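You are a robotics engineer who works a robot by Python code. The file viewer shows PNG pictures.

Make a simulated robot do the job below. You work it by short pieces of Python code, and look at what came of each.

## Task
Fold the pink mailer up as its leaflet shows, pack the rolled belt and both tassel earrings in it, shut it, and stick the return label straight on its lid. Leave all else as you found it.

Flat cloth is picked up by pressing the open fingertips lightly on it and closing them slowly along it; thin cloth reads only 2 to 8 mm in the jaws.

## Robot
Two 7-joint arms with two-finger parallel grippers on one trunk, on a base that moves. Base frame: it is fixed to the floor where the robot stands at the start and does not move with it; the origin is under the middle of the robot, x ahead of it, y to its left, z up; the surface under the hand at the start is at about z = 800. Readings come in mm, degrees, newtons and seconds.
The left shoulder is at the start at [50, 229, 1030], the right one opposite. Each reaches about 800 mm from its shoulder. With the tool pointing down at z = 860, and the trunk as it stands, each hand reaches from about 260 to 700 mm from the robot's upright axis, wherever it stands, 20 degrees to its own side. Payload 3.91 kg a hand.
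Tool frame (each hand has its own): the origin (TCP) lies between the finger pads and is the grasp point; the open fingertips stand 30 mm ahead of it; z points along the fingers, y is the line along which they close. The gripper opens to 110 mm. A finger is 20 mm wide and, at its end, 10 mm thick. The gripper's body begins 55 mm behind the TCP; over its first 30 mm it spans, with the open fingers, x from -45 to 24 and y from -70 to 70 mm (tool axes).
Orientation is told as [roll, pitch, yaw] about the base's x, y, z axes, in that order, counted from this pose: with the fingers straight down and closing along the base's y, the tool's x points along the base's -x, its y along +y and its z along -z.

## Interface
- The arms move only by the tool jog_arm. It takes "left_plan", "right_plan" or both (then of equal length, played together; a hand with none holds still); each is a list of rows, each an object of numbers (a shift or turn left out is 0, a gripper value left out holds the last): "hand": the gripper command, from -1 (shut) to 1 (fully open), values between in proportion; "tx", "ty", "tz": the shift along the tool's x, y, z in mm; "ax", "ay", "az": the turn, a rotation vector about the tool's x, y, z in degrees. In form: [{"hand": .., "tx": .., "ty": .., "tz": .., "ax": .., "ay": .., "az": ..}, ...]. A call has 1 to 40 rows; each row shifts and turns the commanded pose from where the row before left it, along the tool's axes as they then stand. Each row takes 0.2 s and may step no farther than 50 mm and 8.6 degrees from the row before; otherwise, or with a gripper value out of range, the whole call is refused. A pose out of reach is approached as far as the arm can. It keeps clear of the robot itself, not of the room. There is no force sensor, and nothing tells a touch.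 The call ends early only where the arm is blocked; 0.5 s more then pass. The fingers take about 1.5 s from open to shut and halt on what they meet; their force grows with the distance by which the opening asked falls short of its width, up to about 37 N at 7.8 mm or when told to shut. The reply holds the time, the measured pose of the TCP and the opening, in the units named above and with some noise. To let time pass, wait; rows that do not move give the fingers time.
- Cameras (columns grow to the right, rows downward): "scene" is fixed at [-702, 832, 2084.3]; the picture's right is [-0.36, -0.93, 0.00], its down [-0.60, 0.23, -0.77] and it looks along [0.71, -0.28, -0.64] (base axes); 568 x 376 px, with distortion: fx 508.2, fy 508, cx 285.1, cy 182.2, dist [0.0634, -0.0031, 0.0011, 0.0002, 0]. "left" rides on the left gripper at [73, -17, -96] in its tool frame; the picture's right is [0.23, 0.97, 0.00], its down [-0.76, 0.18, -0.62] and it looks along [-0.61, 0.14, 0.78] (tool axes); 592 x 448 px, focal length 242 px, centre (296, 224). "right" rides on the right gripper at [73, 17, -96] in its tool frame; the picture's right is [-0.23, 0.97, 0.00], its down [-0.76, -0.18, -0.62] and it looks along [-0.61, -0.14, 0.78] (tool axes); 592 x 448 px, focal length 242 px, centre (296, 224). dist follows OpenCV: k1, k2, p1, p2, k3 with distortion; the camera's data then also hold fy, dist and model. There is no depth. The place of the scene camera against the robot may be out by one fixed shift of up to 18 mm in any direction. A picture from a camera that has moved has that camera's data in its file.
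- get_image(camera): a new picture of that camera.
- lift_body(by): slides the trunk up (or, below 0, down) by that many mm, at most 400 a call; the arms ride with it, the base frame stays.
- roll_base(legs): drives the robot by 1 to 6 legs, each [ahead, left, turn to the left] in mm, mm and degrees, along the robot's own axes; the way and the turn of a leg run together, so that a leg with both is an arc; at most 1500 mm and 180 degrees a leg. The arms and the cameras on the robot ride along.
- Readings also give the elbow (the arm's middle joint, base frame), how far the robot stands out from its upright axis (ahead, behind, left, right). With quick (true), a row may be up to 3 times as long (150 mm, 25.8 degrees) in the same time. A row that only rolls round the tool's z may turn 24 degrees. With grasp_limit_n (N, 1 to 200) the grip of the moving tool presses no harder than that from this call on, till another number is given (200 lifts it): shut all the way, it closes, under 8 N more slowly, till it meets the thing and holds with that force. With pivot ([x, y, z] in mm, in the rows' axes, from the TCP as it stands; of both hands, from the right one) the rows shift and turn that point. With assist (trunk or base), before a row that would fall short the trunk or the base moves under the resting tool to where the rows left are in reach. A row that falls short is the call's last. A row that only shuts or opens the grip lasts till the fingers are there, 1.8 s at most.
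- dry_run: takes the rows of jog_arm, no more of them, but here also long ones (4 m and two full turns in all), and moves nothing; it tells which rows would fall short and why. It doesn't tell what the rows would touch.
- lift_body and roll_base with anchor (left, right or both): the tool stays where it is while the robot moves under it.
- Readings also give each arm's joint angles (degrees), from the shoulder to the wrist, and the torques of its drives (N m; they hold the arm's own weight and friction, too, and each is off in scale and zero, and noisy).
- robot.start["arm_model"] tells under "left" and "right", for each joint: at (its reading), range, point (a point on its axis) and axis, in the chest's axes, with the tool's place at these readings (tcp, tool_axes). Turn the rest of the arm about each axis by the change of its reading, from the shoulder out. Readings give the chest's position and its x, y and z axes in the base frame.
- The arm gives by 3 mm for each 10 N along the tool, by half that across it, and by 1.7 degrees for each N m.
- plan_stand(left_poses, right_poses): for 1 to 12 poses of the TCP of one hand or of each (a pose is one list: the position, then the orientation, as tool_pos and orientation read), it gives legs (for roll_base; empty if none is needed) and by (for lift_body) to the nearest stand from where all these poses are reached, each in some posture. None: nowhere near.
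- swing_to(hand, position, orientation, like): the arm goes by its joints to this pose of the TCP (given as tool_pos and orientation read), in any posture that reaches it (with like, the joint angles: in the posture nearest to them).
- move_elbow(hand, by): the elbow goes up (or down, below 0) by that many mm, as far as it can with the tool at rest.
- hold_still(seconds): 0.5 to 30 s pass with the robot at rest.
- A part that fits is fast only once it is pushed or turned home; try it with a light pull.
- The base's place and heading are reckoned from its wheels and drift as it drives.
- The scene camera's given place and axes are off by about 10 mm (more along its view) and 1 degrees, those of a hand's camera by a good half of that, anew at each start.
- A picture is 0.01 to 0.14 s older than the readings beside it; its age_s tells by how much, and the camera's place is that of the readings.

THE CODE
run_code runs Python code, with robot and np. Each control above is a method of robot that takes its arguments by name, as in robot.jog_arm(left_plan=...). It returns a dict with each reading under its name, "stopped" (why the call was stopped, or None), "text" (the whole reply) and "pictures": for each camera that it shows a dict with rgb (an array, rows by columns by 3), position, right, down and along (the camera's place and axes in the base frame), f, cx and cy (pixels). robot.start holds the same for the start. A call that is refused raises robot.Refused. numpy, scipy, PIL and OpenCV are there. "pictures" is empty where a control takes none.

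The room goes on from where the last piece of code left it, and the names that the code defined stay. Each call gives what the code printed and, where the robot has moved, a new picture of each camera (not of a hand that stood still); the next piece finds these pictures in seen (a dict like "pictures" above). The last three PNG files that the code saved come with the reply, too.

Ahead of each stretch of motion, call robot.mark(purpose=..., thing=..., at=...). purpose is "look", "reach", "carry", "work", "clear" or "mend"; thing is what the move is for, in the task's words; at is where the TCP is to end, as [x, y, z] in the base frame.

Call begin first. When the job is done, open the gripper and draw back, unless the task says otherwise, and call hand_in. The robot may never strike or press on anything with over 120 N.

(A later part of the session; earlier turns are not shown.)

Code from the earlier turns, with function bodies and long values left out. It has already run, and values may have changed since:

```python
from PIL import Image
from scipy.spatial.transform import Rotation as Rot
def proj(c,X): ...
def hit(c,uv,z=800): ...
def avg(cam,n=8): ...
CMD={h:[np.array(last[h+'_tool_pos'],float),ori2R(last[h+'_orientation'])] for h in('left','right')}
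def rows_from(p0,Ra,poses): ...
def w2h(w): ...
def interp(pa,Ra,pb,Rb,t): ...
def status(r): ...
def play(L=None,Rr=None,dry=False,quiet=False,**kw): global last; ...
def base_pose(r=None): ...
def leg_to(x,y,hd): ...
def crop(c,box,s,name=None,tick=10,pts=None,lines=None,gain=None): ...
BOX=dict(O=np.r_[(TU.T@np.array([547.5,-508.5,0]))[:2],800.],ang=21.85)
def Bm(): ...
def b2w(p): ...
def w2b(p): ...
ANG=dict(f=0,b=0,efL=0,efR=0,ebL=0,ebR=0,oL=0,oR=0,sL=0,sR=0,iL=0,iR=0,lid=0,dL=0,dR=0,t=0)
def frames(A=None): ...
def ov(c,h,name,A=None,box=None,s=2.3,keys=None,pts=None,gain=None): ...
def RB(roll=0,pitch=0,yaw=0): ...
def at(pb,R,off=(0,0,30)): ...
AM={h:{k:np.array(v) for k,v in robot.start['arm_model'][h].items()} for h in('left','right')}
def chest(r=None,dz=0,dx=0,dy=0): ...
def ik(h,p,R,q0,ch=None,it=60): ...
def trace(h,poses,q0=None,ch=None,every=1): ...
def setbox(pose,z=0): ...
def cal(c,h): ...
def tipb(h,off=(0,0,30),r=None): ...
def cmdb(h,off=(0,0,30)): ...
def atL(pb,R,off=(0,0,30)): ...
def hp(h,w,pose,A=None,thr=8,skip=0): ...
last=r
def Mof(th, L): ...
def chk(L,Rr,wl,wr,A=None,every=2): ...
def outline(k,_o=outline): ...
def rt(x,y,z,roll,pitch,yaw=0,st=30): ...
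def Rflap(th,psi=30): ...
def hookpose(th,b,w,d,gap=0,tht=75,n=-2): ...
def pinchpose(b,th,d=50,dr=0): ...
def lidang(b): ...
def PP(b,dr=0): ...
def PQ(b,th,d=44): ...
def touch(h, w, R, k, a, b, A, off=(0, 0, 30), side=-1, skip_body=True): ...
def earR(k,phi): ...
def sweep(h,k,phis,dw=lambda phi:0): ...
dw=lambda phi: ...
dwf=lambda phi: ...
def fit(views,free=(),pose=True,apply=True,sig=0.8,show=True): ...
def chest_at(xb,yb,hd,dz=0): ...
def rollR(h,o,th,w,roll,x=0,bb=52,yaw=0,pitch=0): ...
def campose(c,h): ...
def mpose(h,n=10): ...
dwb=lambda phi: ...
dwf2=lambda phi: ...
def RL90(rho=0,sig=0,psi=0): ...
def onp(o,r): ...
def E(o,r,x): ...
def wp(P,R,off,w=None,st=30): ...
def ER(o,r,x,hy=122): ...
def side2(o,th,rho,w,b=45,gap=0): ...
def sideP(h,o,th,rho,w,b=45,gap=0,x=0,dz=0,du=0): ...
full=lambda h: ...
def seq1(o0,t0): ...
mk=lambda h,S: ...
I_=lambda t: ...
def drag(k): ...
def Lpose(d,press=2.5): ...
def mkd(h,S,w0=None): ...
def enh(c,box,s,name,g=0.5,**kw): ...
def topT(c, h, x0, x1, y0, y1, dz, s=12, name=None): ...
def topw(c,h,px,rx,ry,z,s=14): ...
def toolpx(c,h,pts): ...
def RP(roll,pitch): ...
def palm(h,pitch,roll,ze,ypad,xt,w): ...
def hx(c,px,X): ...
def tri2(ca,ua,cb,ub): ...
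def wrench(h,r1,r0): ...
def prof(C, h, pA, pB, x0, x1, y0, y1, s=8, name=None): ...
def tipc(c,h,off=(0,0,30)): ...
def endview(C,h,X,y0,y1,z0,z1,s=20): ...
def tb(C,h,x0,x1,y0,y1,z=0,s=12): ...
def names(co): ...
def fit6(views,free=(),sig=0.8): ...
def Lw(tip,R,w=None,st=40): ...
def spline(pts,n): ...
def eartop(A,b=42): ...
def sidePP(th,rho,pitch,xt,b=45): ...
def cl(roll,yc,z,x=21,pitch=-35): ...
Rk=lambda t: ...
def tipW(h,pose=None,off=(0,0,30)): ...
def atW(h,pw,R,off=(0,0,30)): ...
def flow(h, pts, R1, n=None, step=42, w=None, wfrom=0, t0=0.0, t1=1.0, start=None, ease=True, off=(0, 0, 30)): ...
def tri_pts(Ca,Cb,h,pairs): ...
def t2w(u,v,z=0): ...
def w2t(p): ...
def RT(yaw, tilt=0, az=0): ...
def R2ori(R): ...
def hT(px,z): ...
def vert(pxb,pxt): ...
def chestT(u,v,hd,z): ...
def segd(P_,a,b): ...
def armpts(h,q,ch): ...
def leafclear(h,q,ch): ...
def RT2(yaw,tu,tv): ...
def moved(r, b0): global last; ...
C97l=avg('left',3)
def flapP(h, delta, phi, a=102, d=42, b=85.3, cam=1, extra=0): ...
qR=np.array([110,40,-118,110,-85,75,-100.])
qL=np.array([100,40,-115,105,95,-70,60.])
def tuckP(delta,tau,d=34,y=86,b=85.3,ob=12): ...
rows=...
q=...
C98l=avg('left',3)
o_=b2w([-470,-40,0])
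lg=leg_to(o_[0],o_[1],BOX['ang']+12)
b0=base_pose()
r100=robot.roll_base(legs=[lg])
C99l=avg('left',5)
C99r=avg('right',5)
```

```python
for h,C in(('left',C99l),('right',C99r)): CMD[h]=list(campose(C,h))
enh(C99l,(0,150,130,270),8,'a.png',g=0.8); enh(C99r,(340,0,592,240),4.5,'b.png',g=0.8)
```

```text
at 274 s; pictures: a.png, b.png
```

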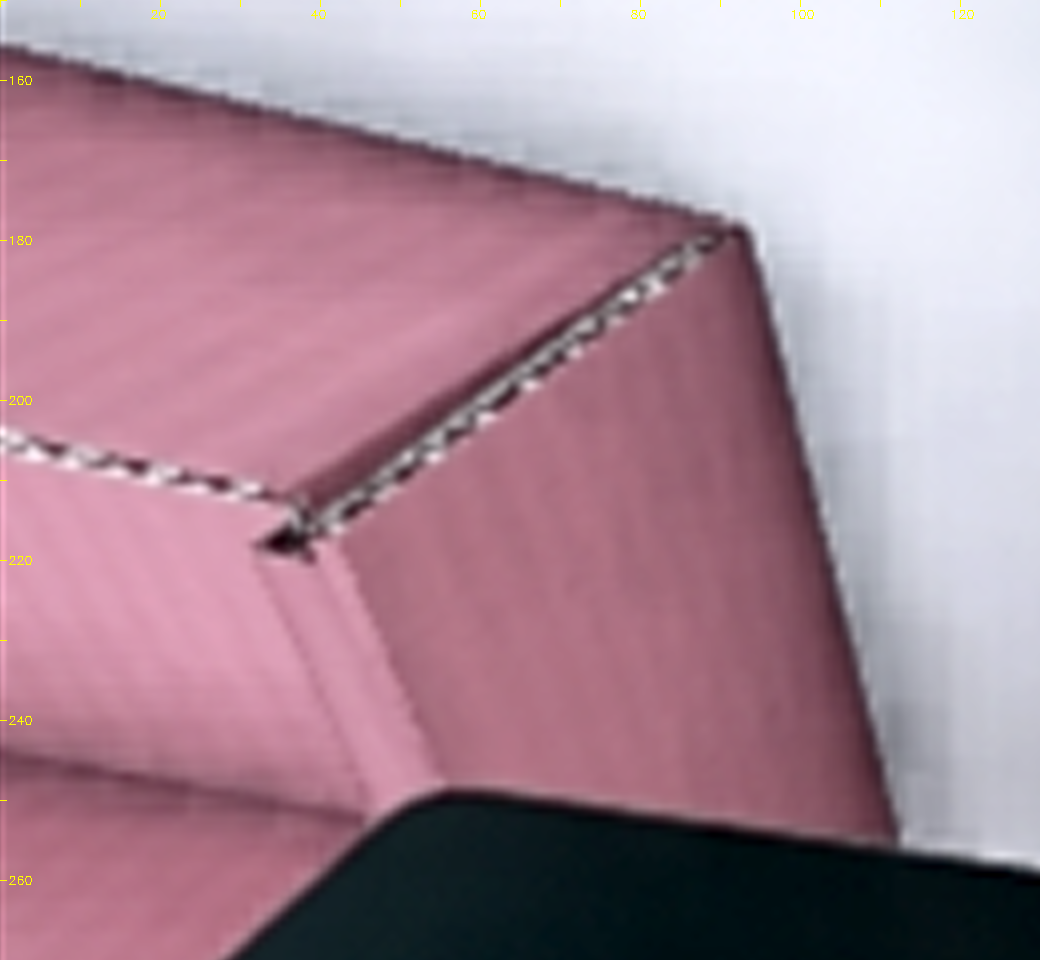

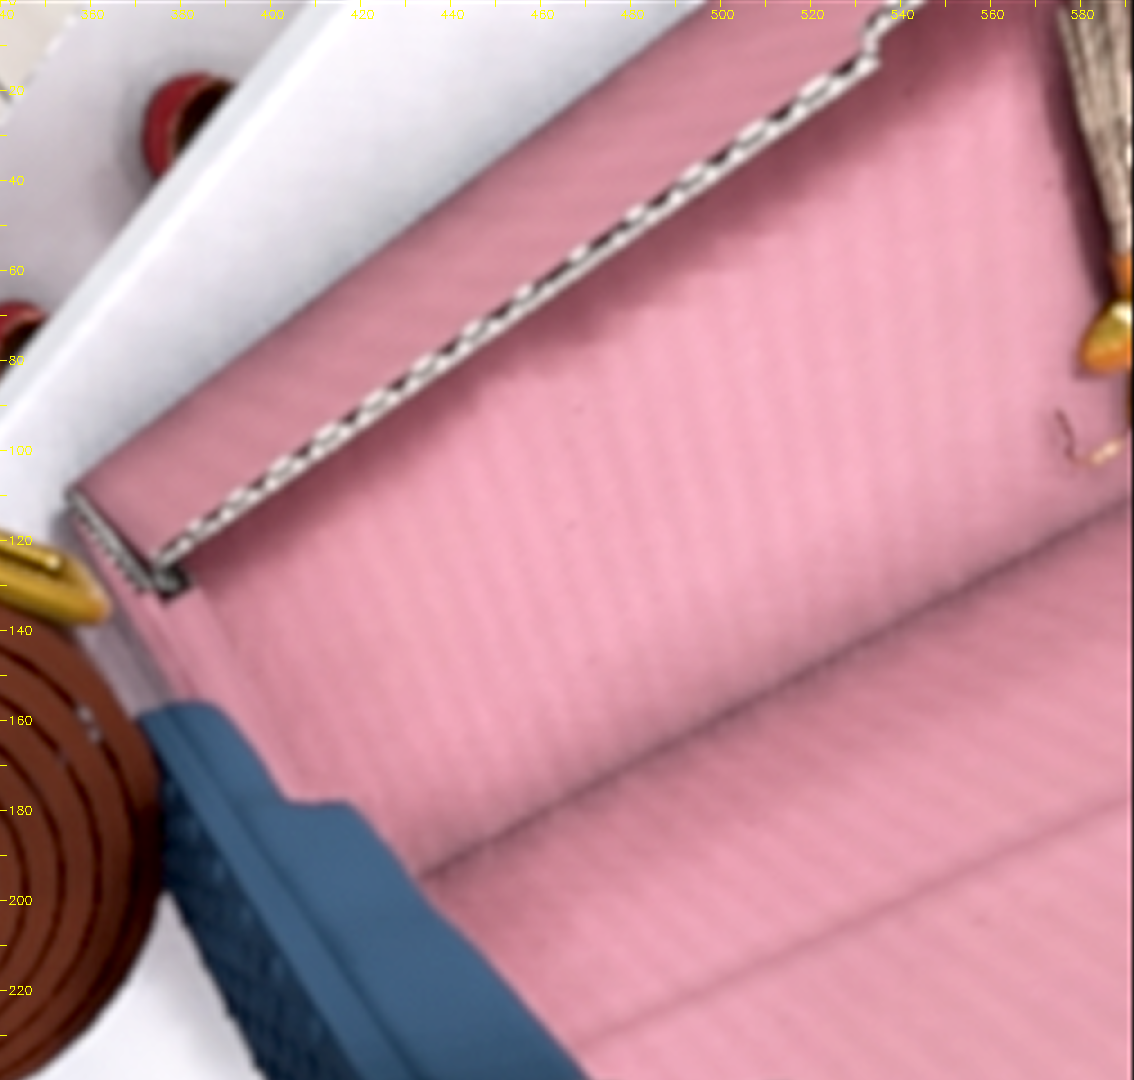

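```python
import inspect
OL={('oL',-76.7,0,-2):(93,179),('f',115.7,72,-1):(37,213),('oL',-76.7,72.2,-1):(40,217),
    ('line',('f',115.7,0,-2),('f',-115.7,0,-2)):[(0,155.5),(60,170)],
    ('line',('f',115.7,72,-1),('f',-115.7,72,-1)):[(0,205),(25,211)],
    ('line',('b',115.7,0,0),('b',-115.7,0,0)):[(0,244),(45,252.5)]}
OR={('oR',-76.7,0,-1):(355.5,110),('f',-115.7,72,-1):(374,125),
    ('line',('f',115.7,72,-1),('f',-115.7,72,-1)):[(450,74),(520,23)],
    ('line',('b',115.7,0,0),('b',-115.7,0,0)):[(436,195),(520,150),(585,114)],
    ('line',('b',115.7,71.7,0),('b',-115.7,71.7,0)):[(480,226),(590,178)]}
B_old=dict(O=BOX['O'].copy(),ang=BOX['ang'])
p_=fit([(C99l,'left',OL),(C99r,'right',OR)],free=('f',),apply=False)
```

```text
pose [ 3.2 14.8  1.6] +- [1.4 3.3 0.4] {'f': '86.3+-0.5'} cam [[-0.5, -2.6, 1.1], [0.5, 2.5, 1.4]]
res [-0.  -2.2  0.9  0.3 -0.3 -3.6 -0.4  0.3  0.8  0.3  0.2  0.5 -0.2 -0.6 -0.8  0.   2.1  1.2 -0.6 -0.3  2.2  0.3 -0.9  0.3 -0.9 -0.7  0.3  2.2  0.6  0.1  0.3
  0.1  0. ]
at 274 s; pictures: none, as the robot has not moved
```

```python
p_=fit([(C99l,'left',OL),(C99r,'right',OR)],free=('f',),apply=True)
S99=avg('scene',6)
ov(C99l,'left','a.png',box=(0,0,592,448),s=2.0); ov(C99r,'right','b.png',box=(0,0,592,448),s=2.0)
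uv=proj(cal(S99,'scene'),b2w([0,0,40])); print(uv)
ov(S99,'scene','c.png',box=(int(uv[0])-90,int(uv[1])-70,int(uv[0])+90,int(uv[1])+60),s=6)
print(BOX); 
for h in('left','right'): print(h,w2b(tipW(h)),R2ori(Bm().T@CMD[h][1]))
```

```text
pose [ 3.2 14.8  1.6] +- [1.4 3.3 0.4] {'f': '86.3+-0.5'} cam [[-0.5, -2.6, 1.1], [0.5, 2.5, 1.4]]
res [-0.  -2.2  0.9  0.3 -0.3 -3.6 -0.4  0.3  0.8  0.3  0.2  0.5 -0.2 -0.6 -0.8  0.   2.1  1.2 -0.6 -0.3  2.2  0.3 -0.9  0.3 -0.9 -0.7  0.3  2.2  0.6  0.1  0.3
  0.1  0. ]
[405.98800117 148.27583991]
{'O': array([ 665.2220942 , -253.41033196,  803.38559049]), 'ang': np.float64(11.03641955826379)}
left [-208.45219699  324.45020614  126.61638828] [-0.06730319 -0.40710176  4.3665491 ]
right [-103.90055018 -174.74197648  135.59408218] [ -0.06608261  -0.04704479 -24.51363735]
at 274 s; pictures: a.png, b.png, c.png
```

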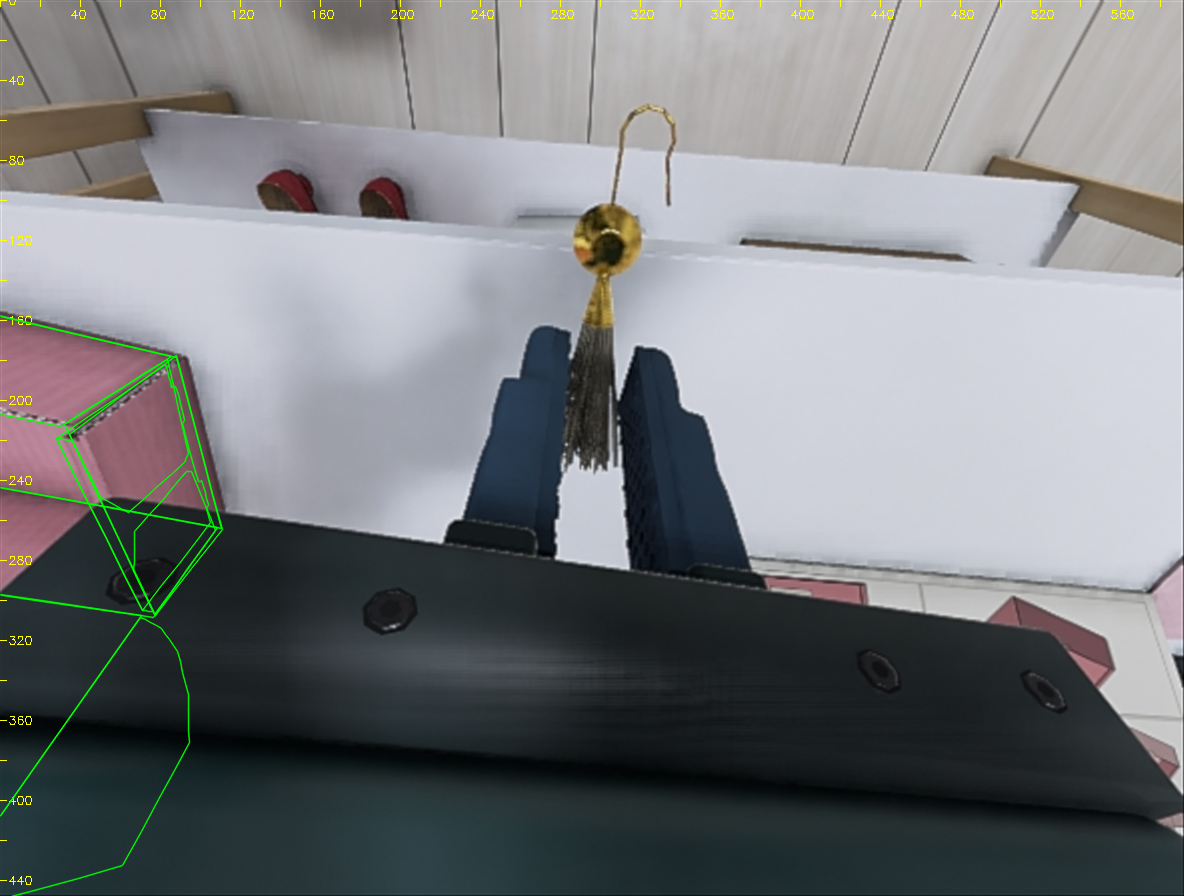

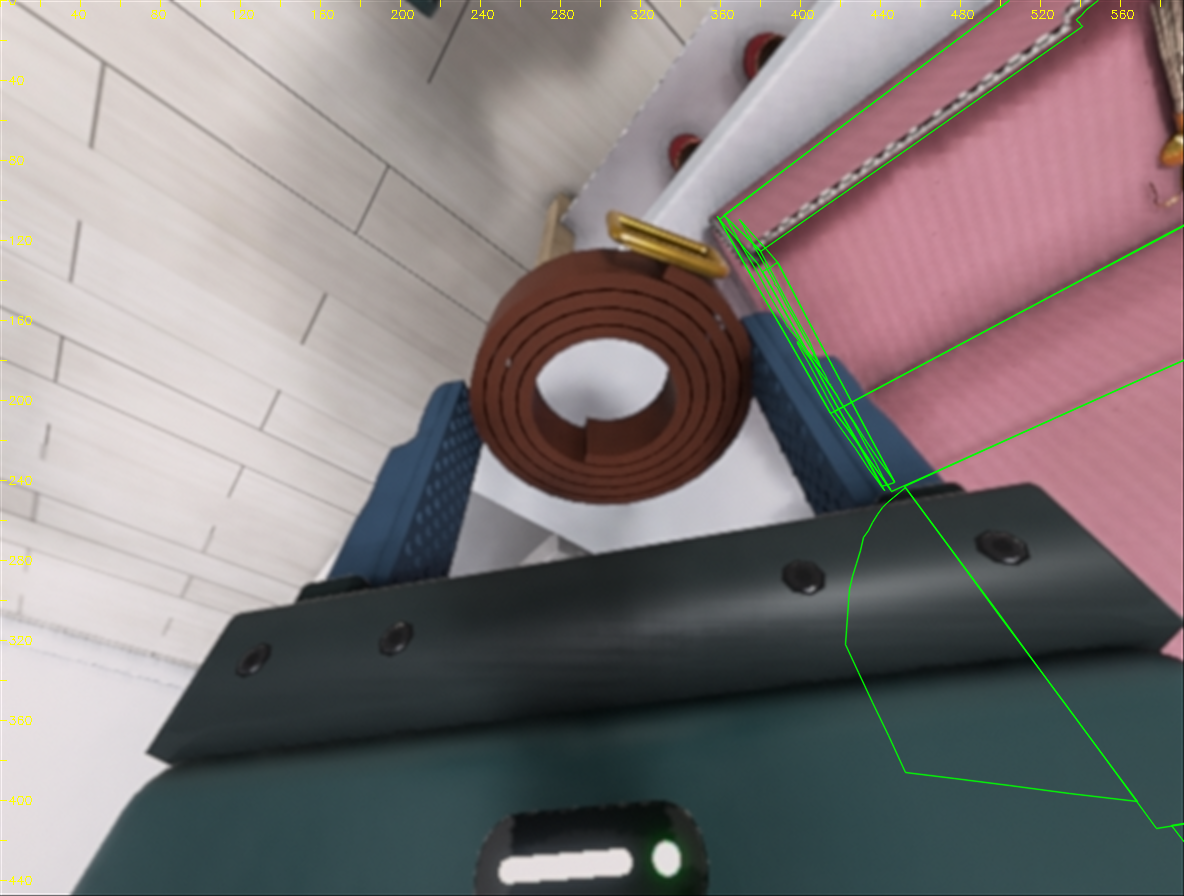

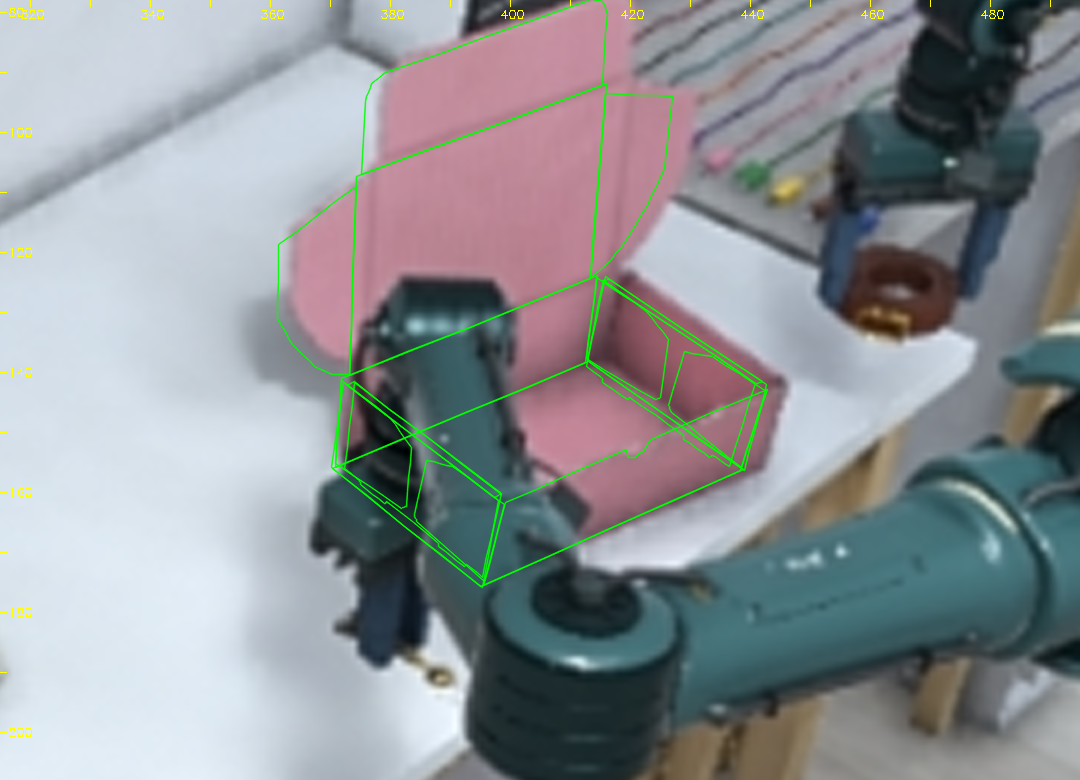

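```python
for X_,Y_ in((0,-45),(0,-48),(3,-48)):
  for yaw in(-10,-25,-35,-45,-60):
    R_=RB(0,0,yaw); print(X_,Y_,yaw,hp('right',95,(at([X_,Y_,4],R_),R_),thr=16))
for X_ in(15,20,25):
    R_=RB(0,0,0); print('L',X_,hp('left',30,(atL([X_,30,1],R_),R_),thr=16))
```

```text
0 -45 -10 {'base': (5.0, 0), 'efR': (10.0, 3), 'ebR': (11.4, 3), 'oR': (12.3, 3), 'sR': (4.6, 3), 'iR': (3.3, 3), 'table': np.float64(6.0)}
0 -45 -25 {'base': (5.0, 0), 'efR': (11.7, 3), 'oR': (14.6, 3), 'sR': (6.9, 3), 'iR': (5.4, 3), 'table': np.float64(6.0)}
0 -45 -35 {'base': (5.0, 0), 'efR': (15.6, 3), 'sR': (10.8, 3), 'iR': (9.2, 3), 'table': np.float64(6.0)}
0 -45 -45 {'base': (5.0, 0), 'lid': (13.9, 4), 'sR': (14.7, 4), 'iR': (14.8, 3), 'table': np.float64(6.0)}
0 -45 -60 {'base': (5.0, 0), 'lid': (14.6, 4), 'sR': (14.7, 4), 'iR': (15.8, 4), 'table': np.float64(6.0)}
0 -48 -10 {'base': (5.0, 0), 'efR': (7.1, 3), 'ebR': (9.1, 3), 'oR': (9.3, 3), 'sR': (1.6, 3), 'iR': (0.3, 3), 'table': np.float64(6.0)}
0 -48 -25 {'base': (5.0, 0), 'efR': (8.7, 3), 'oR': (11.6, 3), 'sR': (3.9, 3), 'iR': (2.5, 3), 'table': np.float64(6.0)}
0 -48 -35 {'base': (5.0, 0), 'efR': (12.6, 3), 'oR': (15.4, 3), 'sR': (7.8, 3), 'iR': (6.3, 3), 'table': np.float64(6.0)}
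0 -48 -45 {'base': (5.0, 0), 'lid': (14.0, 4), 'sR': (13.3, 3), 'iR': (11.8, 3), 'table': np.float64(6.0)}
0 -48 -60 {'base': (5.0, 0), 'lid': (14.4, 4), 'sR': (14.7, 4), 'iR': (15.8, 4), 'table': np.float64(6.0)}
3 -48 -10 {'base': (5.0, 0), 'efR': (7.6, 3), 'ebR': (7.3, 3), 'oR': (9.3, 3), 'sR': (1.6, 3), 'iR': (0.3, 3), 'table': np.float64(6.0)}
3 -48 -25 {'base': (5.0, 0), 'efR': (8.7, 3), 'oR': (11.7, 3), 'sR': (3.9, 3), 'iR': (2.8, 3), 'table': np.float64(6.0)}
3 -48 -35 {'base': (5.0, 0), 'lid': (13.2, 4), 'efR': (12.6, 3), 'oR': (15.6, 3), 'sR': (7.8, 3), 'iR': (6.4, 3), 'table': np.float64(6.0)}
3 -48 -45 {'base': (5.0, 0), 'lid': (11.1, 4), 'sR': (13.3, 3), 'iR': (11.8, 3), 'table': np.float64(6.0)}
3 -48 -60 {'base': (5.0, 0), 'lid': (11.5, 4), 'sR': (14.7, 4), 'iR': (15.8, 4), 'table': np.float64(6.0)}
L 15 {'base': (2.0, 0), 'table': np.float64(3.0)}
L 20 {'base': (2.0, 0), 'table': np.float64(3.0)}
L 25 {'base': (2.0, 0), 'lid': (14.3, 4), 'table': np.float64(3.0)}
at 274 s; pictures: none, as the robot has not moved
```

```python
print('base in box',w2b([*base_pose()[:2],0]),base_pose()[2]-BOX['ang'])
print({h:AM[h]['range'].tolist() for h in AM})
for h,cam in(('left',1),('right',-1)):
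    ps=[flapP(h,-9,ph,a=104,d=44,cam=cam) for ph in(0,25,50,75,100)]+[flapP(h,dl,100,a=104,d=44,cam=cam) for dl in(10,30,52)]
    print(h); 
    for p_ in ps: print('   ',w2b(tipW(h,p_)).round(),R2ori(Bm().T@p_[1]).round())
    trace(h,ps)
```

```text
base in box [-505.199678    -65.99841328 -803.38559049] 9.763580441736211
{'left': [[-66.0, 170.0], [-23.0, 147.0], [-147.0, 147.0], [2.0, 144.0], [-164.0, 164.0], [-115.0, 115.0], [-172.0, 172.0]], 'right': [[-66.0, 170.0], [-23.0, 147.0], [-147.0, 147.0], [2.0, 144.0], [-164.0, 164.0], [-115.0, 115.0], [-172.0, 172.0]]}
left
    [ 99. 153. 174.] [ -9.   0. -90.]
    [ 80. 149. 177.] [ -8.   4. -65.]
    [ 65. 138. 179.] [ -6.   7. -40.]
    [ 56. 121. 181.] [ -2.   9. -15.]
    [ 55. 102. 181.] [ 2.  9. 10.]
    [ 20. 102. 166.] [ -2. -10.  10.]
    [ -8. 102. 140.] [ -6. -29.  12.]
    [-27. 102. 101.] [-13. -51.  16.]
0 [  94  -10  -98    2   99 -102  -88] err 18.6 elbow [-185.  145.  371.]
1 [  94  -11  -87    2   88 -103  -64] err 13.7 elbow [-185.  138.  374.]
2 [  95  -23  -88    2   84 -102  -65] err 238.2 elbow [-198.   73.  377.]
3 [  96  -23  -87    2   82 -101  -43] err 233.7 elbow [-198.   73.  382.]
4 [  97  -23  -86    2   82 -101  -14] err 209.2 elbow [-199.   73.  387.]
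5 [ 170  -23  -69    2   98 -115 -172] err 1174.0 elbow [-430.   34.  628.]
6 [ 170  -23  -54    2  113 -115 -172] err 1159.9 elbow [-435.   36.  630.]
7 [ 170  -23  -62    2  105  -73 -172] err 1368.3 elbow [-432.   35.  629.]
right
    [  99. -153.  174.] [ -9.   0. -90.]
    [  80. -149.  177.] [  -8.   -4. -115.]
    [  65. -138.  179.] [  -6.   -7. -140.]
    [  56. -121.  181.] [  -2.   -9. -165.]
    [  55. -102.  181.] [  2.  -9. 170.]
    [  20. -102.  166.] [ -2.  10. 170.]
    [  -8. -102.  140.] [ -6.  29. 168.]
    [ -27. -102.  101.] [-13.  51. 164.]
0 [ 101   20 -108   52  -67   93  -51] err 0.0 elbow [-112. -326.  406.]
1 [ 103   23 -108   59  -67   92  -22] err 0.0 elbow [-116. -342.  413.]
2 [ 104   24 -108   64  -66   91    7] err 0.0 elbow [-118. -345.  418.]
3 [ 104   22 -108   65  -66   90   35] err 0.0 elbow [-117. -338.  420.]
4 [ 104   20 -108   63  -65   90   61] err 0.0 elbow [-115. -323.  420.]
5 [ 104   31 -104   95  -88   80   84] err 0.0 elbow [-127. -381.  417.]
6 [ 101   33 -107  117 -117   79  109] err 0.0 elbow [-128. -395.  400.]
7 [  94   27 -119  127 -151   92  132] err 0.0 elbow [-114. -361.  363.]
at 274 s; pictures: none, as the robot has not moved
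```

```python
def chestB(X_,Y_,hd,z=None):
    b=base_pose(); o,C=chest(); Rz=Rot.from_euler('z',BOX['ang']+hd-b[2],degrees=True).as_matrix()
    nb=b2w([X_,Y_,0]); o2=Rz@(o-np.r_[b[:2],0])+np.r_[nb[:2],0]
    if z: o2[2]=z
    return o2,Rz@C
def seqtest(h,ps,ch,q0=None):
    q=np.array(q0 if q0 is not None else last[h+'_joint angles'],float); out=[]
    for p_ in ps:
        q,e,el=ik(h,p_[0],p_[1],q,ch); out.append((q.copy(),e,el))
    return out
def densify(ps,n=3):
    o=[ps[0]]
    for a_,b_ in zip(ps[:-1],ps[1:]):
        for t in np.arange(1,n+1)/n: o.append(interp(a_[0],a_[1],b_[0],b_[1],t))
    return o
RL0=RB(0,0,0); RR0=RB(0,0,-48)
Lseq=[(atL([0,100,130],RL0),RL0),(atL([20,30,1],RL0),RL0),(atL([20,60,120],RL0),RL0)]+[flapP('left',-9,ph,a=104,d=44,cam=1) for ph in(0,25,50,75,100)]+[flapP('left',dl,100,a=104,d=44,cam=1) for dl in(10,30,52)]+[tuckP(52,0),tuckP(52,30),tuckP(54,60),tuckP(58,96),tuckP(70.5,96)]
Rseq=[(at([-2,-47,110],RR0),RR0),(at([-2,-47,4],RR0),RR0),(at([-2,-47,110],RR0),RR0)]+[flapP('right',-9,ph,a=104,d=44,cam=-1) for ph in(0,25,50,75,100)]+[flapP('right',dl,100,a=104,d=44,cam=-1) for dl in(10,30,52)]
for st in((-470,-40,12),(-460,-20,10),(-455,-10,8),(-450,0,10),(-450,-20,5)):
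    ch=chestB(*st); print(st,'u',w2t(b2w([st[0],st[1],0]))[:2].round())
    for h,ps in(('left',Lseq),('right',Rseq)):
        o=seqtest(h,densify(ps),ch); Q=np.array([a_[0] for a_ in o]); print('  ',h,'maxerr %.1f'%max(a_[1] for a_ in o),'qmin',Q.min(0).round().astype(int),'qmax',Q.max(0).round().astype(int))
for p_ in Lseq[-5:]: print(w2b(tipW('left',p_)).round(),R2ori(Bm().T@p_[1]).round())
```

```text
(-470, -40, 12) u [  54. -434.]
   left maxerr 0.0 qmin [  27   -2 -101   26   14 -101  -73] qmax [102  49 -24 128 129 -47  97]
   right maxerr 0.0 qmin [  82   28 -122   72 -155   74  -52] qmax [106  42 -97 137 -68  99 136]
(-460, -20, 10) u [  68. -416.]
   left maxerr 0.0 qmin [  23    4 -102   40   13  -99  -65] qmax [102  50 -22 130 128 -49 102]
   right maxerr 0.0 qmin [  82   29 -122   74 -158   74  -53] qmax [107  44 -97 140 -68  98 135]
(-455, -10, 8) u [  75. -407.]
   left maxerr 0.0 qmin [  19    7 -102   47   12  -97  -64] qmax [103  51 -21 131 128 -49 106]
   right maxerr 0.1 qmin [  82   29 -122   73 -159   74  -54] qmax [107  43 -97 140 -68  97 133]
(-450, 0, 10) u [  81. -398.]
   left maxerr 0.0 qmin [  21    3 -102   45   13  -98  -63] qmax [103  48 -23 130 127 -51 107]
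   right maxerr 0.1 qmin [  81   34 -123   78 -161   75  -52] qmax [107  48 -97 143 -69  99 133]
(-450, -20, 5) u [  78. -418.]
   left maxerr 0.0 qmin [  14   13 -103   56   11  -96  -64] qmax [104  58 -16 135 129 -48 106]
   right maxerr 0.0 qmin [  82   23 -122   70 -156   74  -54] qmax [107  37 -98 138 -66  96 135]
[-61.  86. 184.] [-99.  37. -15.]
[-68.  86. 168.] [-92.   8. -12.]
[-70.  86. 145.] [-85. -23. -13.]
[-60.  86. 120.] [-67. -62. -26.]
[-67.  86.  88.] [-49. -72. -42.]
at 274 s; pictures: none, as the robot has not moved
```

```python
nb=b2w([-466,-36,0]); b0=base_pose(); lg=leg_to(nb[0],nb[1],BOX['ang']+11); print(lg,w2t(nb))
robot.mark(purpose='carry',thing='rolled belt',at=[float(v) for v in CMD['right'][0]+np.r_[nb[:2]-b0[:2],0]])
r=robot.roll_base(legs=[lg]); moved(r,b0); status(r); print(base_pose())
C100l=avg('left',6); C100r=avg('right',6)
for h,c in(('left',C100l),('right',C100r)):
    p_,R_=campose(c,h); print(h,(p_-CMD[h][0]).round(1),np.degrees(Rot.from_matrix(R_@CMD[h][1].T).as_rotvec()).round(1))
ov(C100l,'left','a.png',box=(0,0,592,330),s=2.0); ov(C100r,'right','b.png',box=(0,0,592,330),s=2.0)
```

```text
[43.96469521738269, 22.443700334675242, 1.236419558263787] [  59.01632115 -430.66789979  803.38559049]
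left pos [421.3  69.1 958. ] ori [0.0, -0.2, 16.7] w 16.1 | err [-4.4  2.5 -0.2] [ 0.   0.2 -0. ] q [106, 79, -109, 123, 90, -85, 38]
right pos [ 629.5 -395.5  969.1] ori [0.0, 0.1, -12.1] w 80.3 | err [-5.7  5.6  0.1] [0.1 0.1 0.1] q [116, 44, -119, 122, -80, 72, -75]
t 275.6 stopped None chest [217.4, -380.0, 1156.0]
[ 220.  -380.6   22.1]
left [-4.6  3.7 -1.4] [-0.   0.  -0.1]
right [-6.   4.4 -0.5] [ 0.1  0.1 -0.1]
at 276 s; pictures: scene, right, left, a.png, b.png
```

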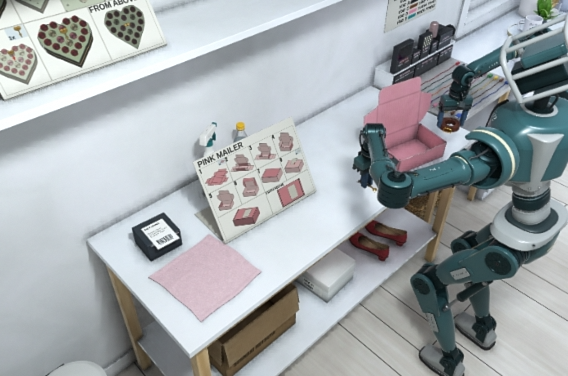

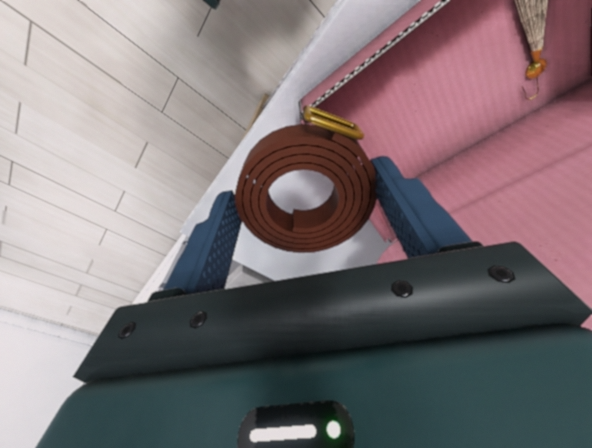

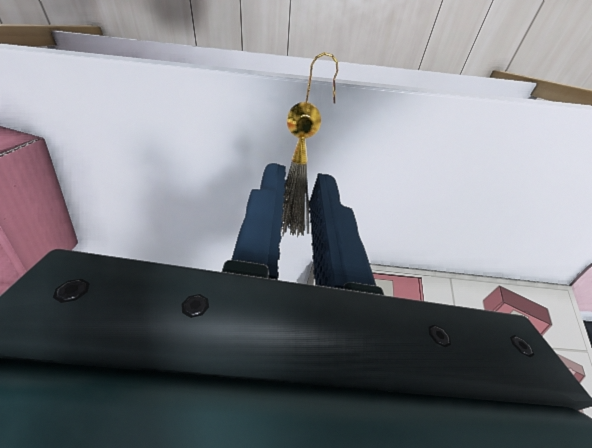

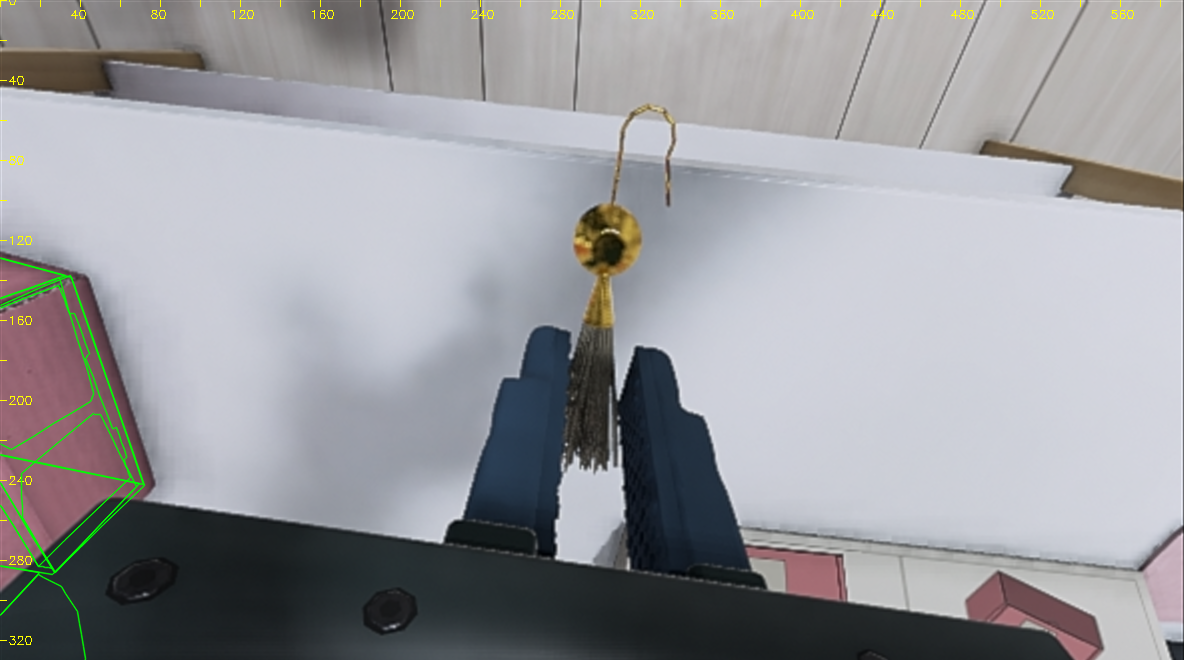

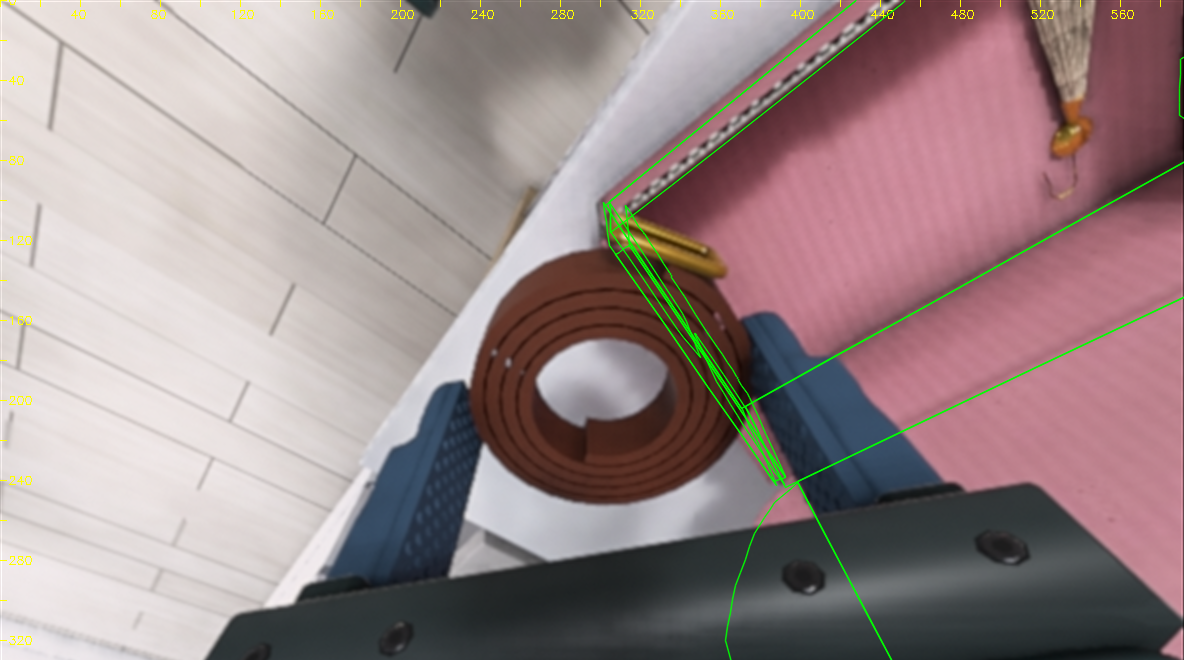

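```python
for h,c in(('left',C100l),('right',C100r)): CMD[h]=list(campose(c,h))
print(cmdb('left'),cmdb('right'))
RR0=RB(0,0,-48); RL0=RB(0,0,0)
Rr=flow('right',b2w([[-22,-75,122],[-3,-48,92],[-2,-47,50],[-2,-47,14]]),RR0,step=32,t1=0.55)+[(at([-2,-47,8],RR0),RR0,None),(at([-2,-47,3.5],RR0),RR0,None)]
L=flow('left',b2w([[-100,280,128],[-30,215,128]]),RL0,n=len(Rr)-2)
print(len(Rr),len(L))
for i,q_ in enumerate(Rr): print(i,w2b(tipW('right',q_[:2])).round(),hp('right',81,q_[:2],thr=14),hp('left',16,L[min(i,len(L)-1)][:2],thr=25))
chk(L,Rr,16,81,every=1)
play(L,Rr,dry=True);
```

```text
[-177.41244575  362.01435666  125.26178153] [ -62.76370553 -133.6963771   135.1096037 ]
10 8
0 [ -55. -122.  134.] {} {}
1 [-39. -99. 131.] {} {}
2 [-23. -77. 123.] {} {}
3 [-10. -58. 108.] {} {}
4 [ -2. -46.  84.] {} {}
5 [ -2. -47.  56.] {} {}
6 [ -2. -47.  28.] {} {}
7 [ -2. -47.  14.] {'table': np.float64(16.0)} {}
8 [ -2. -47.   8.] {'base': (9.0, 0), 'table': np.float64(10.0)} {}
9 [ -2. -47.   3.] {'base': (4.5, 0), 'table': np.float64(5.5)} {}
hh [343.2, 292.2, 242.9, 197.2, 162.6, 141.7, 125.9, 120.6, 123.0, 125.0]
left every row is in reach
right every row is in reach
at 276 s; pictures: scene
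```

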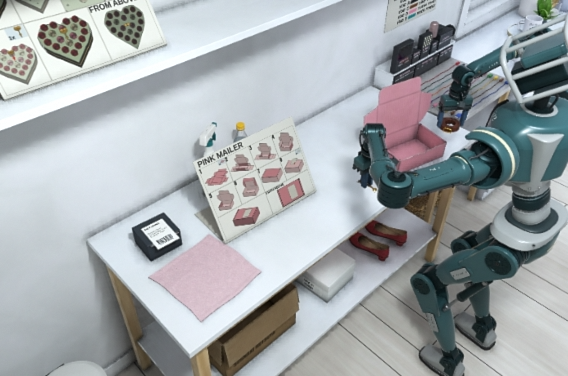

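```python
robot.mark(purpose='carry',thing='rolled belt',at=[float(v) for v in Rr[-1][0]])
r0_=last
r=play(L,Rr); print(tipb('right'),tipb('left'))
C101l=avg('left',6); C101r=avg('right',6)
ov(C101l,'left','a.png',box=(0,0,592,330),s=2.0); ov(C101r,'right','b.png',box=(0,0,592,330),s=2.0)
```

```text
left pos [593.6 -47.4 961.3] ori [0.0, -0.1, 11.0] w 16.1 | err [-0.5 -1.7  1.7] [ 0.  -0.1 -0. ] q [101, 39, -105, 98, 98, -81, 46]
right pos [ 675.7 -299.7  839.5] ori [0.2, -0.2, -36.7] w 80.3 | err [3.4 0.2 2.6] [ 0.  -0.3  0.3] q [98, 22, -123, 95, -85, 60, -52]
t 277.9 stopped None chest [217.3, -381.3, 1150.2]
[  1.57068446 -47.44645892   6.11477505] [-30.73378031 213.41220939 129.7144552 ]
at 278 s; pictures: scene, right, left, a.png, b.png
```

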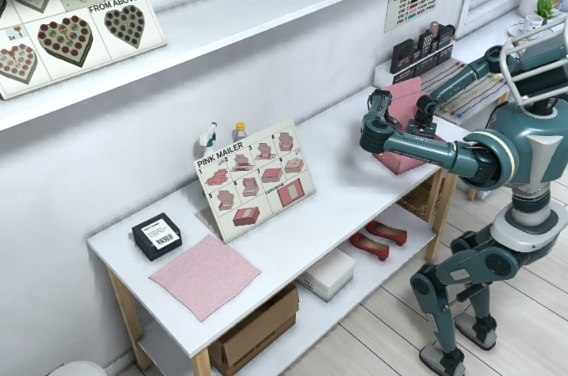

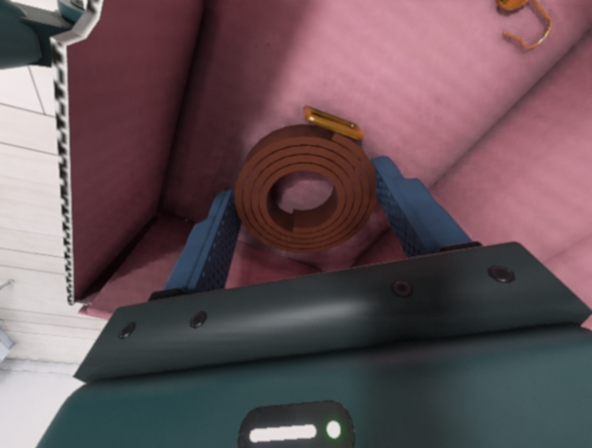

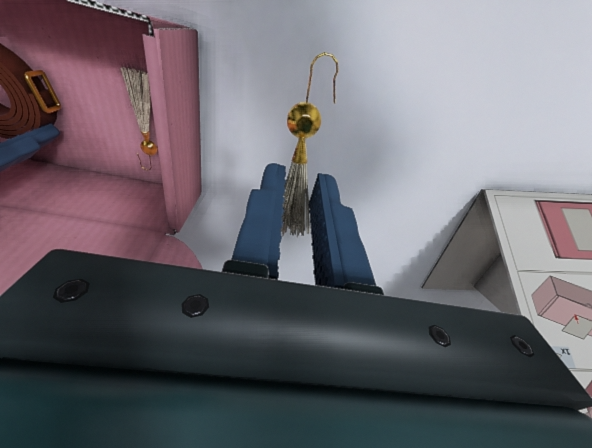

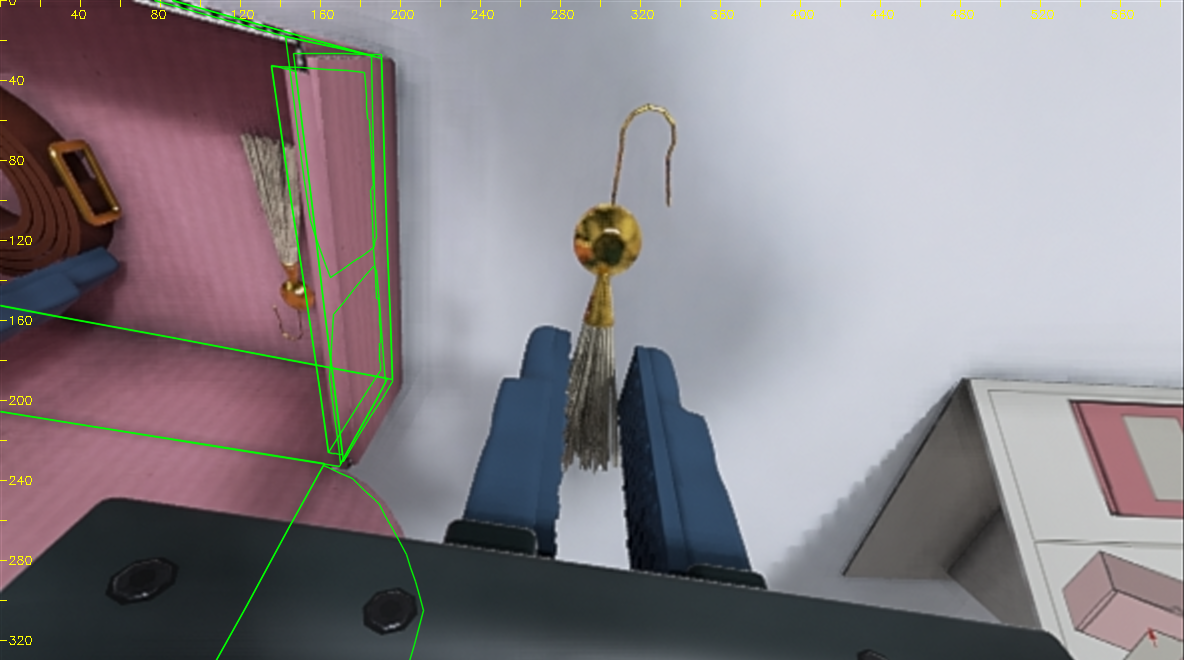

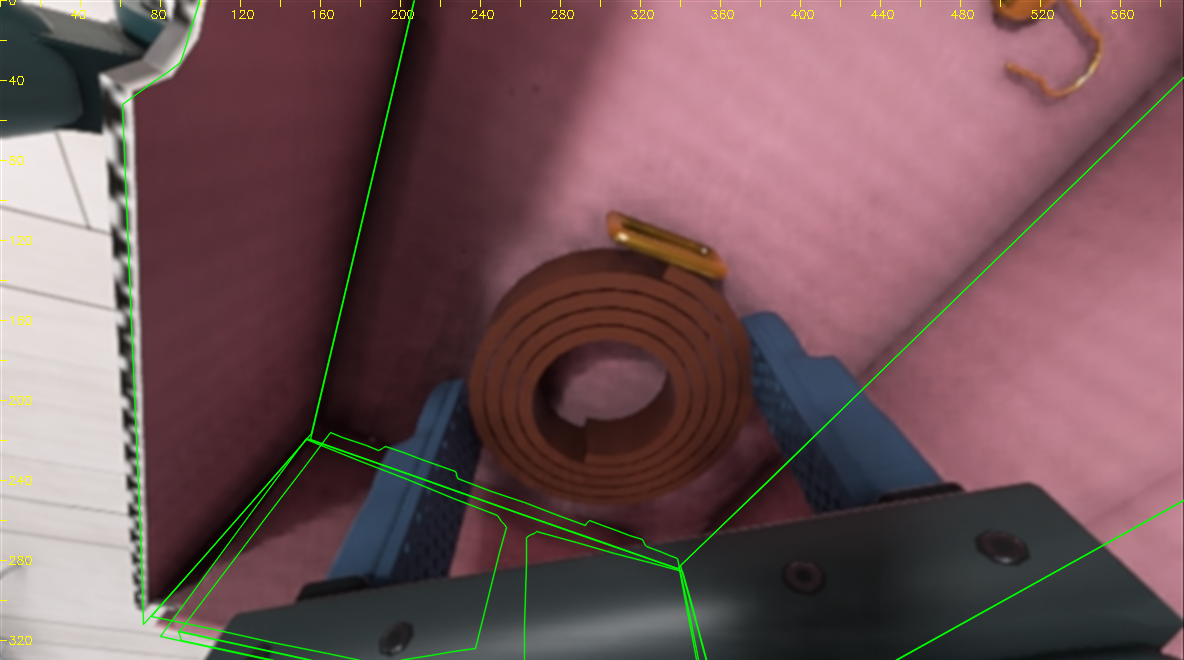

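```python
cl=cal(C101l,'left'); cr=cal(C101r,'right')
for nm,uv,z in(('e1 wide L',(122,67),8),('e1 wide R',(147,72),8),('bead',(149,147),8),('hook',(146,169),3),('hooktip',(137,153),3),('buckle',(42,71),20),('buckle2',(60,107),20),('belt edge',(56,120),2)):
    print(nm,w2b(hit(cl,uv,BOX['O'][2]+z)).round())
for nm,uv,z in(('buckle',(305,107),3),('buckle2',(362,128),3),('hook',(530,49),3)):
    print(nm,w2b(hit(cr,uv,BOX['O'][2]+z)).round())
OL={('oL',-76.7,0,-2):(197,30),('oL',76.7,0,-2):(201,191),('oL',76.7,72.2,-2):(176,233),('oL',-76.7,72.2,-2):(160,29)}
OR={('f',-115.7,72,-1):(70,303),('line',('b',115.7,0,0),('b',-115.7,0,0)):[(440,186),(592,43)],('line',('f',115.7,0,0),('f',-115.7,0,0)):[(165,180),(205,10)],
    ('line',('f',115.7,72,-1),('f',-115.7,72,-1)):[(59,60),(63,150),(68,280)]}
p_=fit([(C101l,'left',OL),(C101r,'right',OR)],free=('f',),apply=False)
crop(C101l,(120,10,220,110),8,'a.png');crop(C101l,(130,160,230,260),8,'b.png');
```

```text
e1 wide L [-38.  65.   8.]
e1 wide R [-39.  84.   8.]
bead [29. 76.  8.]
hook [59. 67.  3.]
hooktip [42. 61.  3.]
buckle [-23.   9.  20.]
buckle2 [ 3. 13. 20.]
belt edge [ 24. -10.   2.]
buckle [-22.  -9.   3.]
buckle2 [ 9. -3.  3.]
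hook [53. 59.  3.]
pose [-0.   5.1 -0.3] +- [1.  1.6 0.2] {'f': '86.4+-0.5'} cam [[0.5, 1.0, -0.5], [-0.5, -1.0, 0.2]]
res [ 0.3  0.9 -0.4  1.9 -1.  -0.1  0.8  2.1 -1.6 -2.3  1.2 -0.3 -0.9  0.2 -0.9  0.4  0.1 -1.6 -0.4  0.7  0.3  0.1  0.2 -0.   0.1 -0.   0. ]
at 278 s; pictures: a.png, b.png
```

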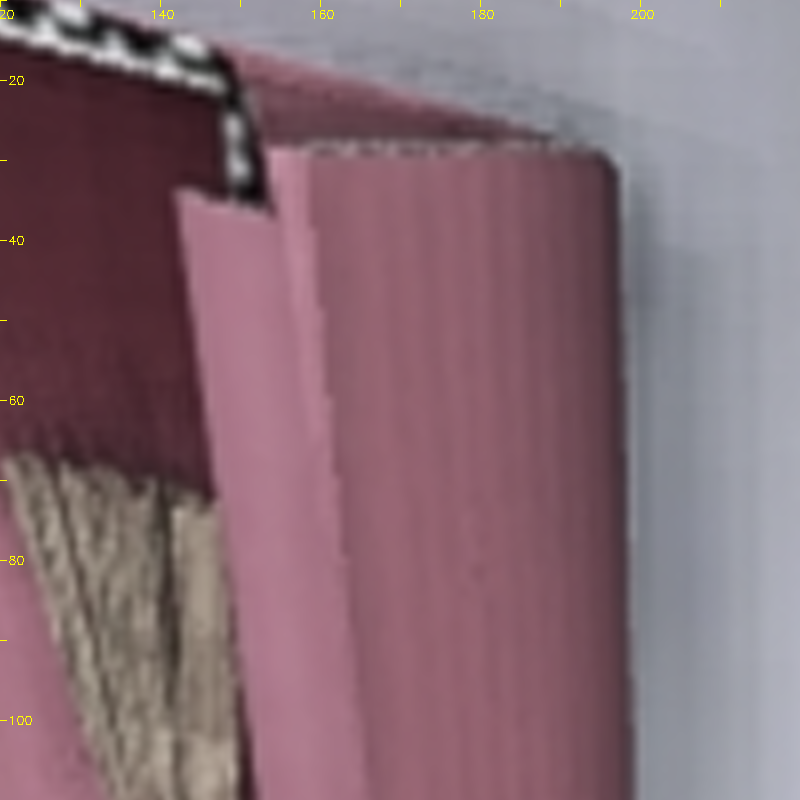

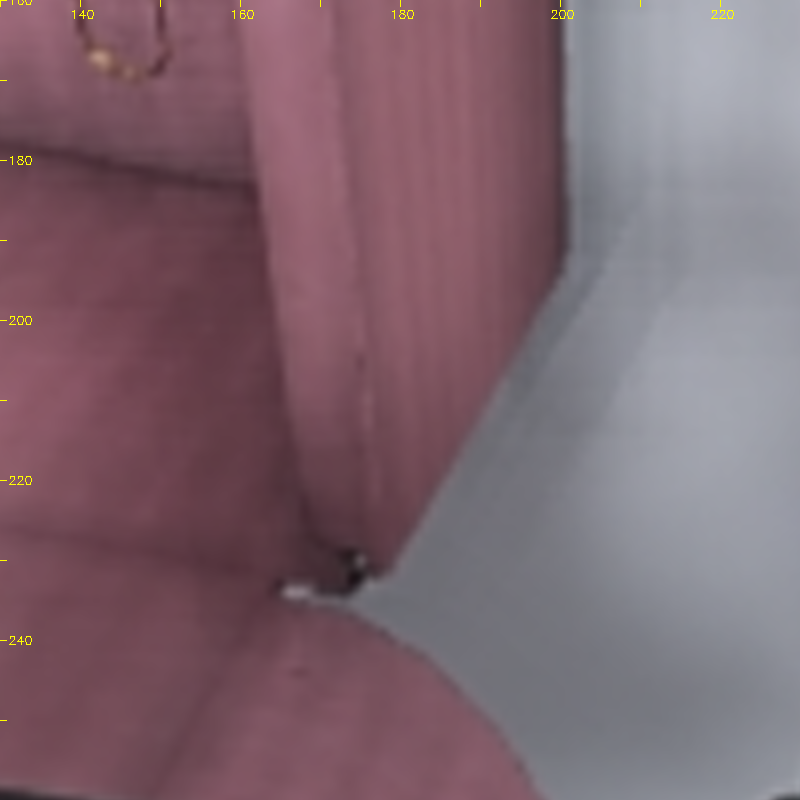

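```python
setbox([0,3.8,-0.15]); ANG['f']=86; ANG['lid']=-4
RR0=CMD['right'][1]; t0=cmdb('right'); print(t0)
pre=flapP('right',-9,0,a=158,d=44,cam=-1); print(w2b(tipW('right',pre)))
Rr=[(CMD['right'][0],RR0,w2h(94)),(at(t0+[0,0,22],RR0),RR0,None),(at(t0+[0,0,62],RR0),RR0,None)]
Rr+=flow('right',[b2w([2,-66,112]),b2w([18,-115,185]),b2w([60,-148,226]),tipW('right',pre)],pre[1],start=Rr[-1][:2],n=8,t0=0.12,t1=0.9,ease=False)
Rr=[(q_[0],q_[1],w2h(56) if i>=5 else q_[2]) for i,q_ in enumerate(Rr)]
RL0=RB(0,0,0)
L=[(CMD['left'][0],CMD['left'][1],None)]*3+flow('left',b2w([[-2,120,124],[17,42,98],[20,30,55],[20,30,14]]),RL0,step=38)+[(atL([20,30,6],RL0),RL0,None),(atL([20,30,1],RL0),RL0,None)]
print(len(L),len(Rr))
for i in range(max(len(L),len(Rr))):
    a_=Rr[min(i,len(Rr)-1)]; b_=L[min(i,len(L)-1)]
    print(i,w2b(tipW('right',a_[:2])).round(),hp('right',94 if i<7 else 60,a_[:2],thr=20),w2b(tipW('left',b_[:2])).round(),hp('left',16,b_[:2],thr=20))
chk(L,Rr,16,94,every=1)
print([round(max(np.linalg.norm([x_['tx'],x_['ty'],x_['tz']]) for x_ in rows_from(*CMD[h],v)),1) for h,v in(('left',L),('right',Rr))],[round(max(np.linalg.norm([x_['ax'],x_['ay'],x_['az']]) for x_ in rows_from(*CMD[h],v)),1) for h,v in(('left',L),('right',Rr))])
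play(L,Rr,dry=True);
```

```text
[ -1.86699921 -50.80506189   3.5       ]
[ 106.97932489 -153.          227.35722398]
14 11
0 [ -2. -51.   4.] {'base': (4.5, 0), 'lid': (15.7, 4), 'efR': (17.6, 3), 'oR': (15.5, 4), 'sR': (12.7, 3), 'iR': (11.4, 3), 'table': np.float64(5.5)} [-31. 211. 128.] {}
1 [ -2. -51.  26.] {'lid': (19.1, 4), 'efR': (17.6, 3), 'sR': (12.7, 3), 'iR': (12.0, 3)} [-31. 211. 128.] {}
2 [ -2. -51.  66.] {'sR': (15.3, 2), 'iR': (14.9, 2)} [-31. 211. 128.] {}
3 [  1. -60.  96.] {} [-25. 195. 127.] {}
4 [  3. -73. 125.] {} [-15. 163. 126.] {}
5 [  7. -90. 152.] {} [ -5. 131. 125.] {}
6 [  14. -108.  177.] {} [  4.  99. 122.] {}
7 [  27. -127.  200.] {} [ 11.  67. 115.] {}
8 [  46. -142.  219.] {} [17. 41. 96.] {}
9 [  75. -151.  229.] {} [20. 31. 64.] {}
10 [ 107. -153.  227.] {} [20. 29. 31.] {}
11 [ 107. -153.  227.] {} [20. 30. 14.] {'base': (15.0, 0), 'table': np.float64(16.0)}
12 [ 107. -153.  227.] {} [20. 30.  6.] {'base': (7.0, 0), 'table': np.float64(8.0)}
13 [ 107. -153.  227.] {} [20. 30.  1.] {'base': (2.0, 0), 'lid': (19.4, 4), 'table': np.float64(3.0)}
hh [125.0, 116.7, 111.5, 104.4, 80.4, 65.1, 52.1, 50.7, 46.4, 60.3, 97.1, 107.6, 112.9, 116.5]
[np.float64(33.6), np.float64(40.0)] [np.float64(0.0), np.float64(6.9)]
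left left hand would fall short: row 10, 11 (row 10: the arm would meet the other arm; short by 33.0 mm and 0.0 degrees; another posture of the arm reaches the last pose; with assist the robot looks for a place from which the rows are in reach)
right every row is in reach
at 278 s; pictures: scene
```

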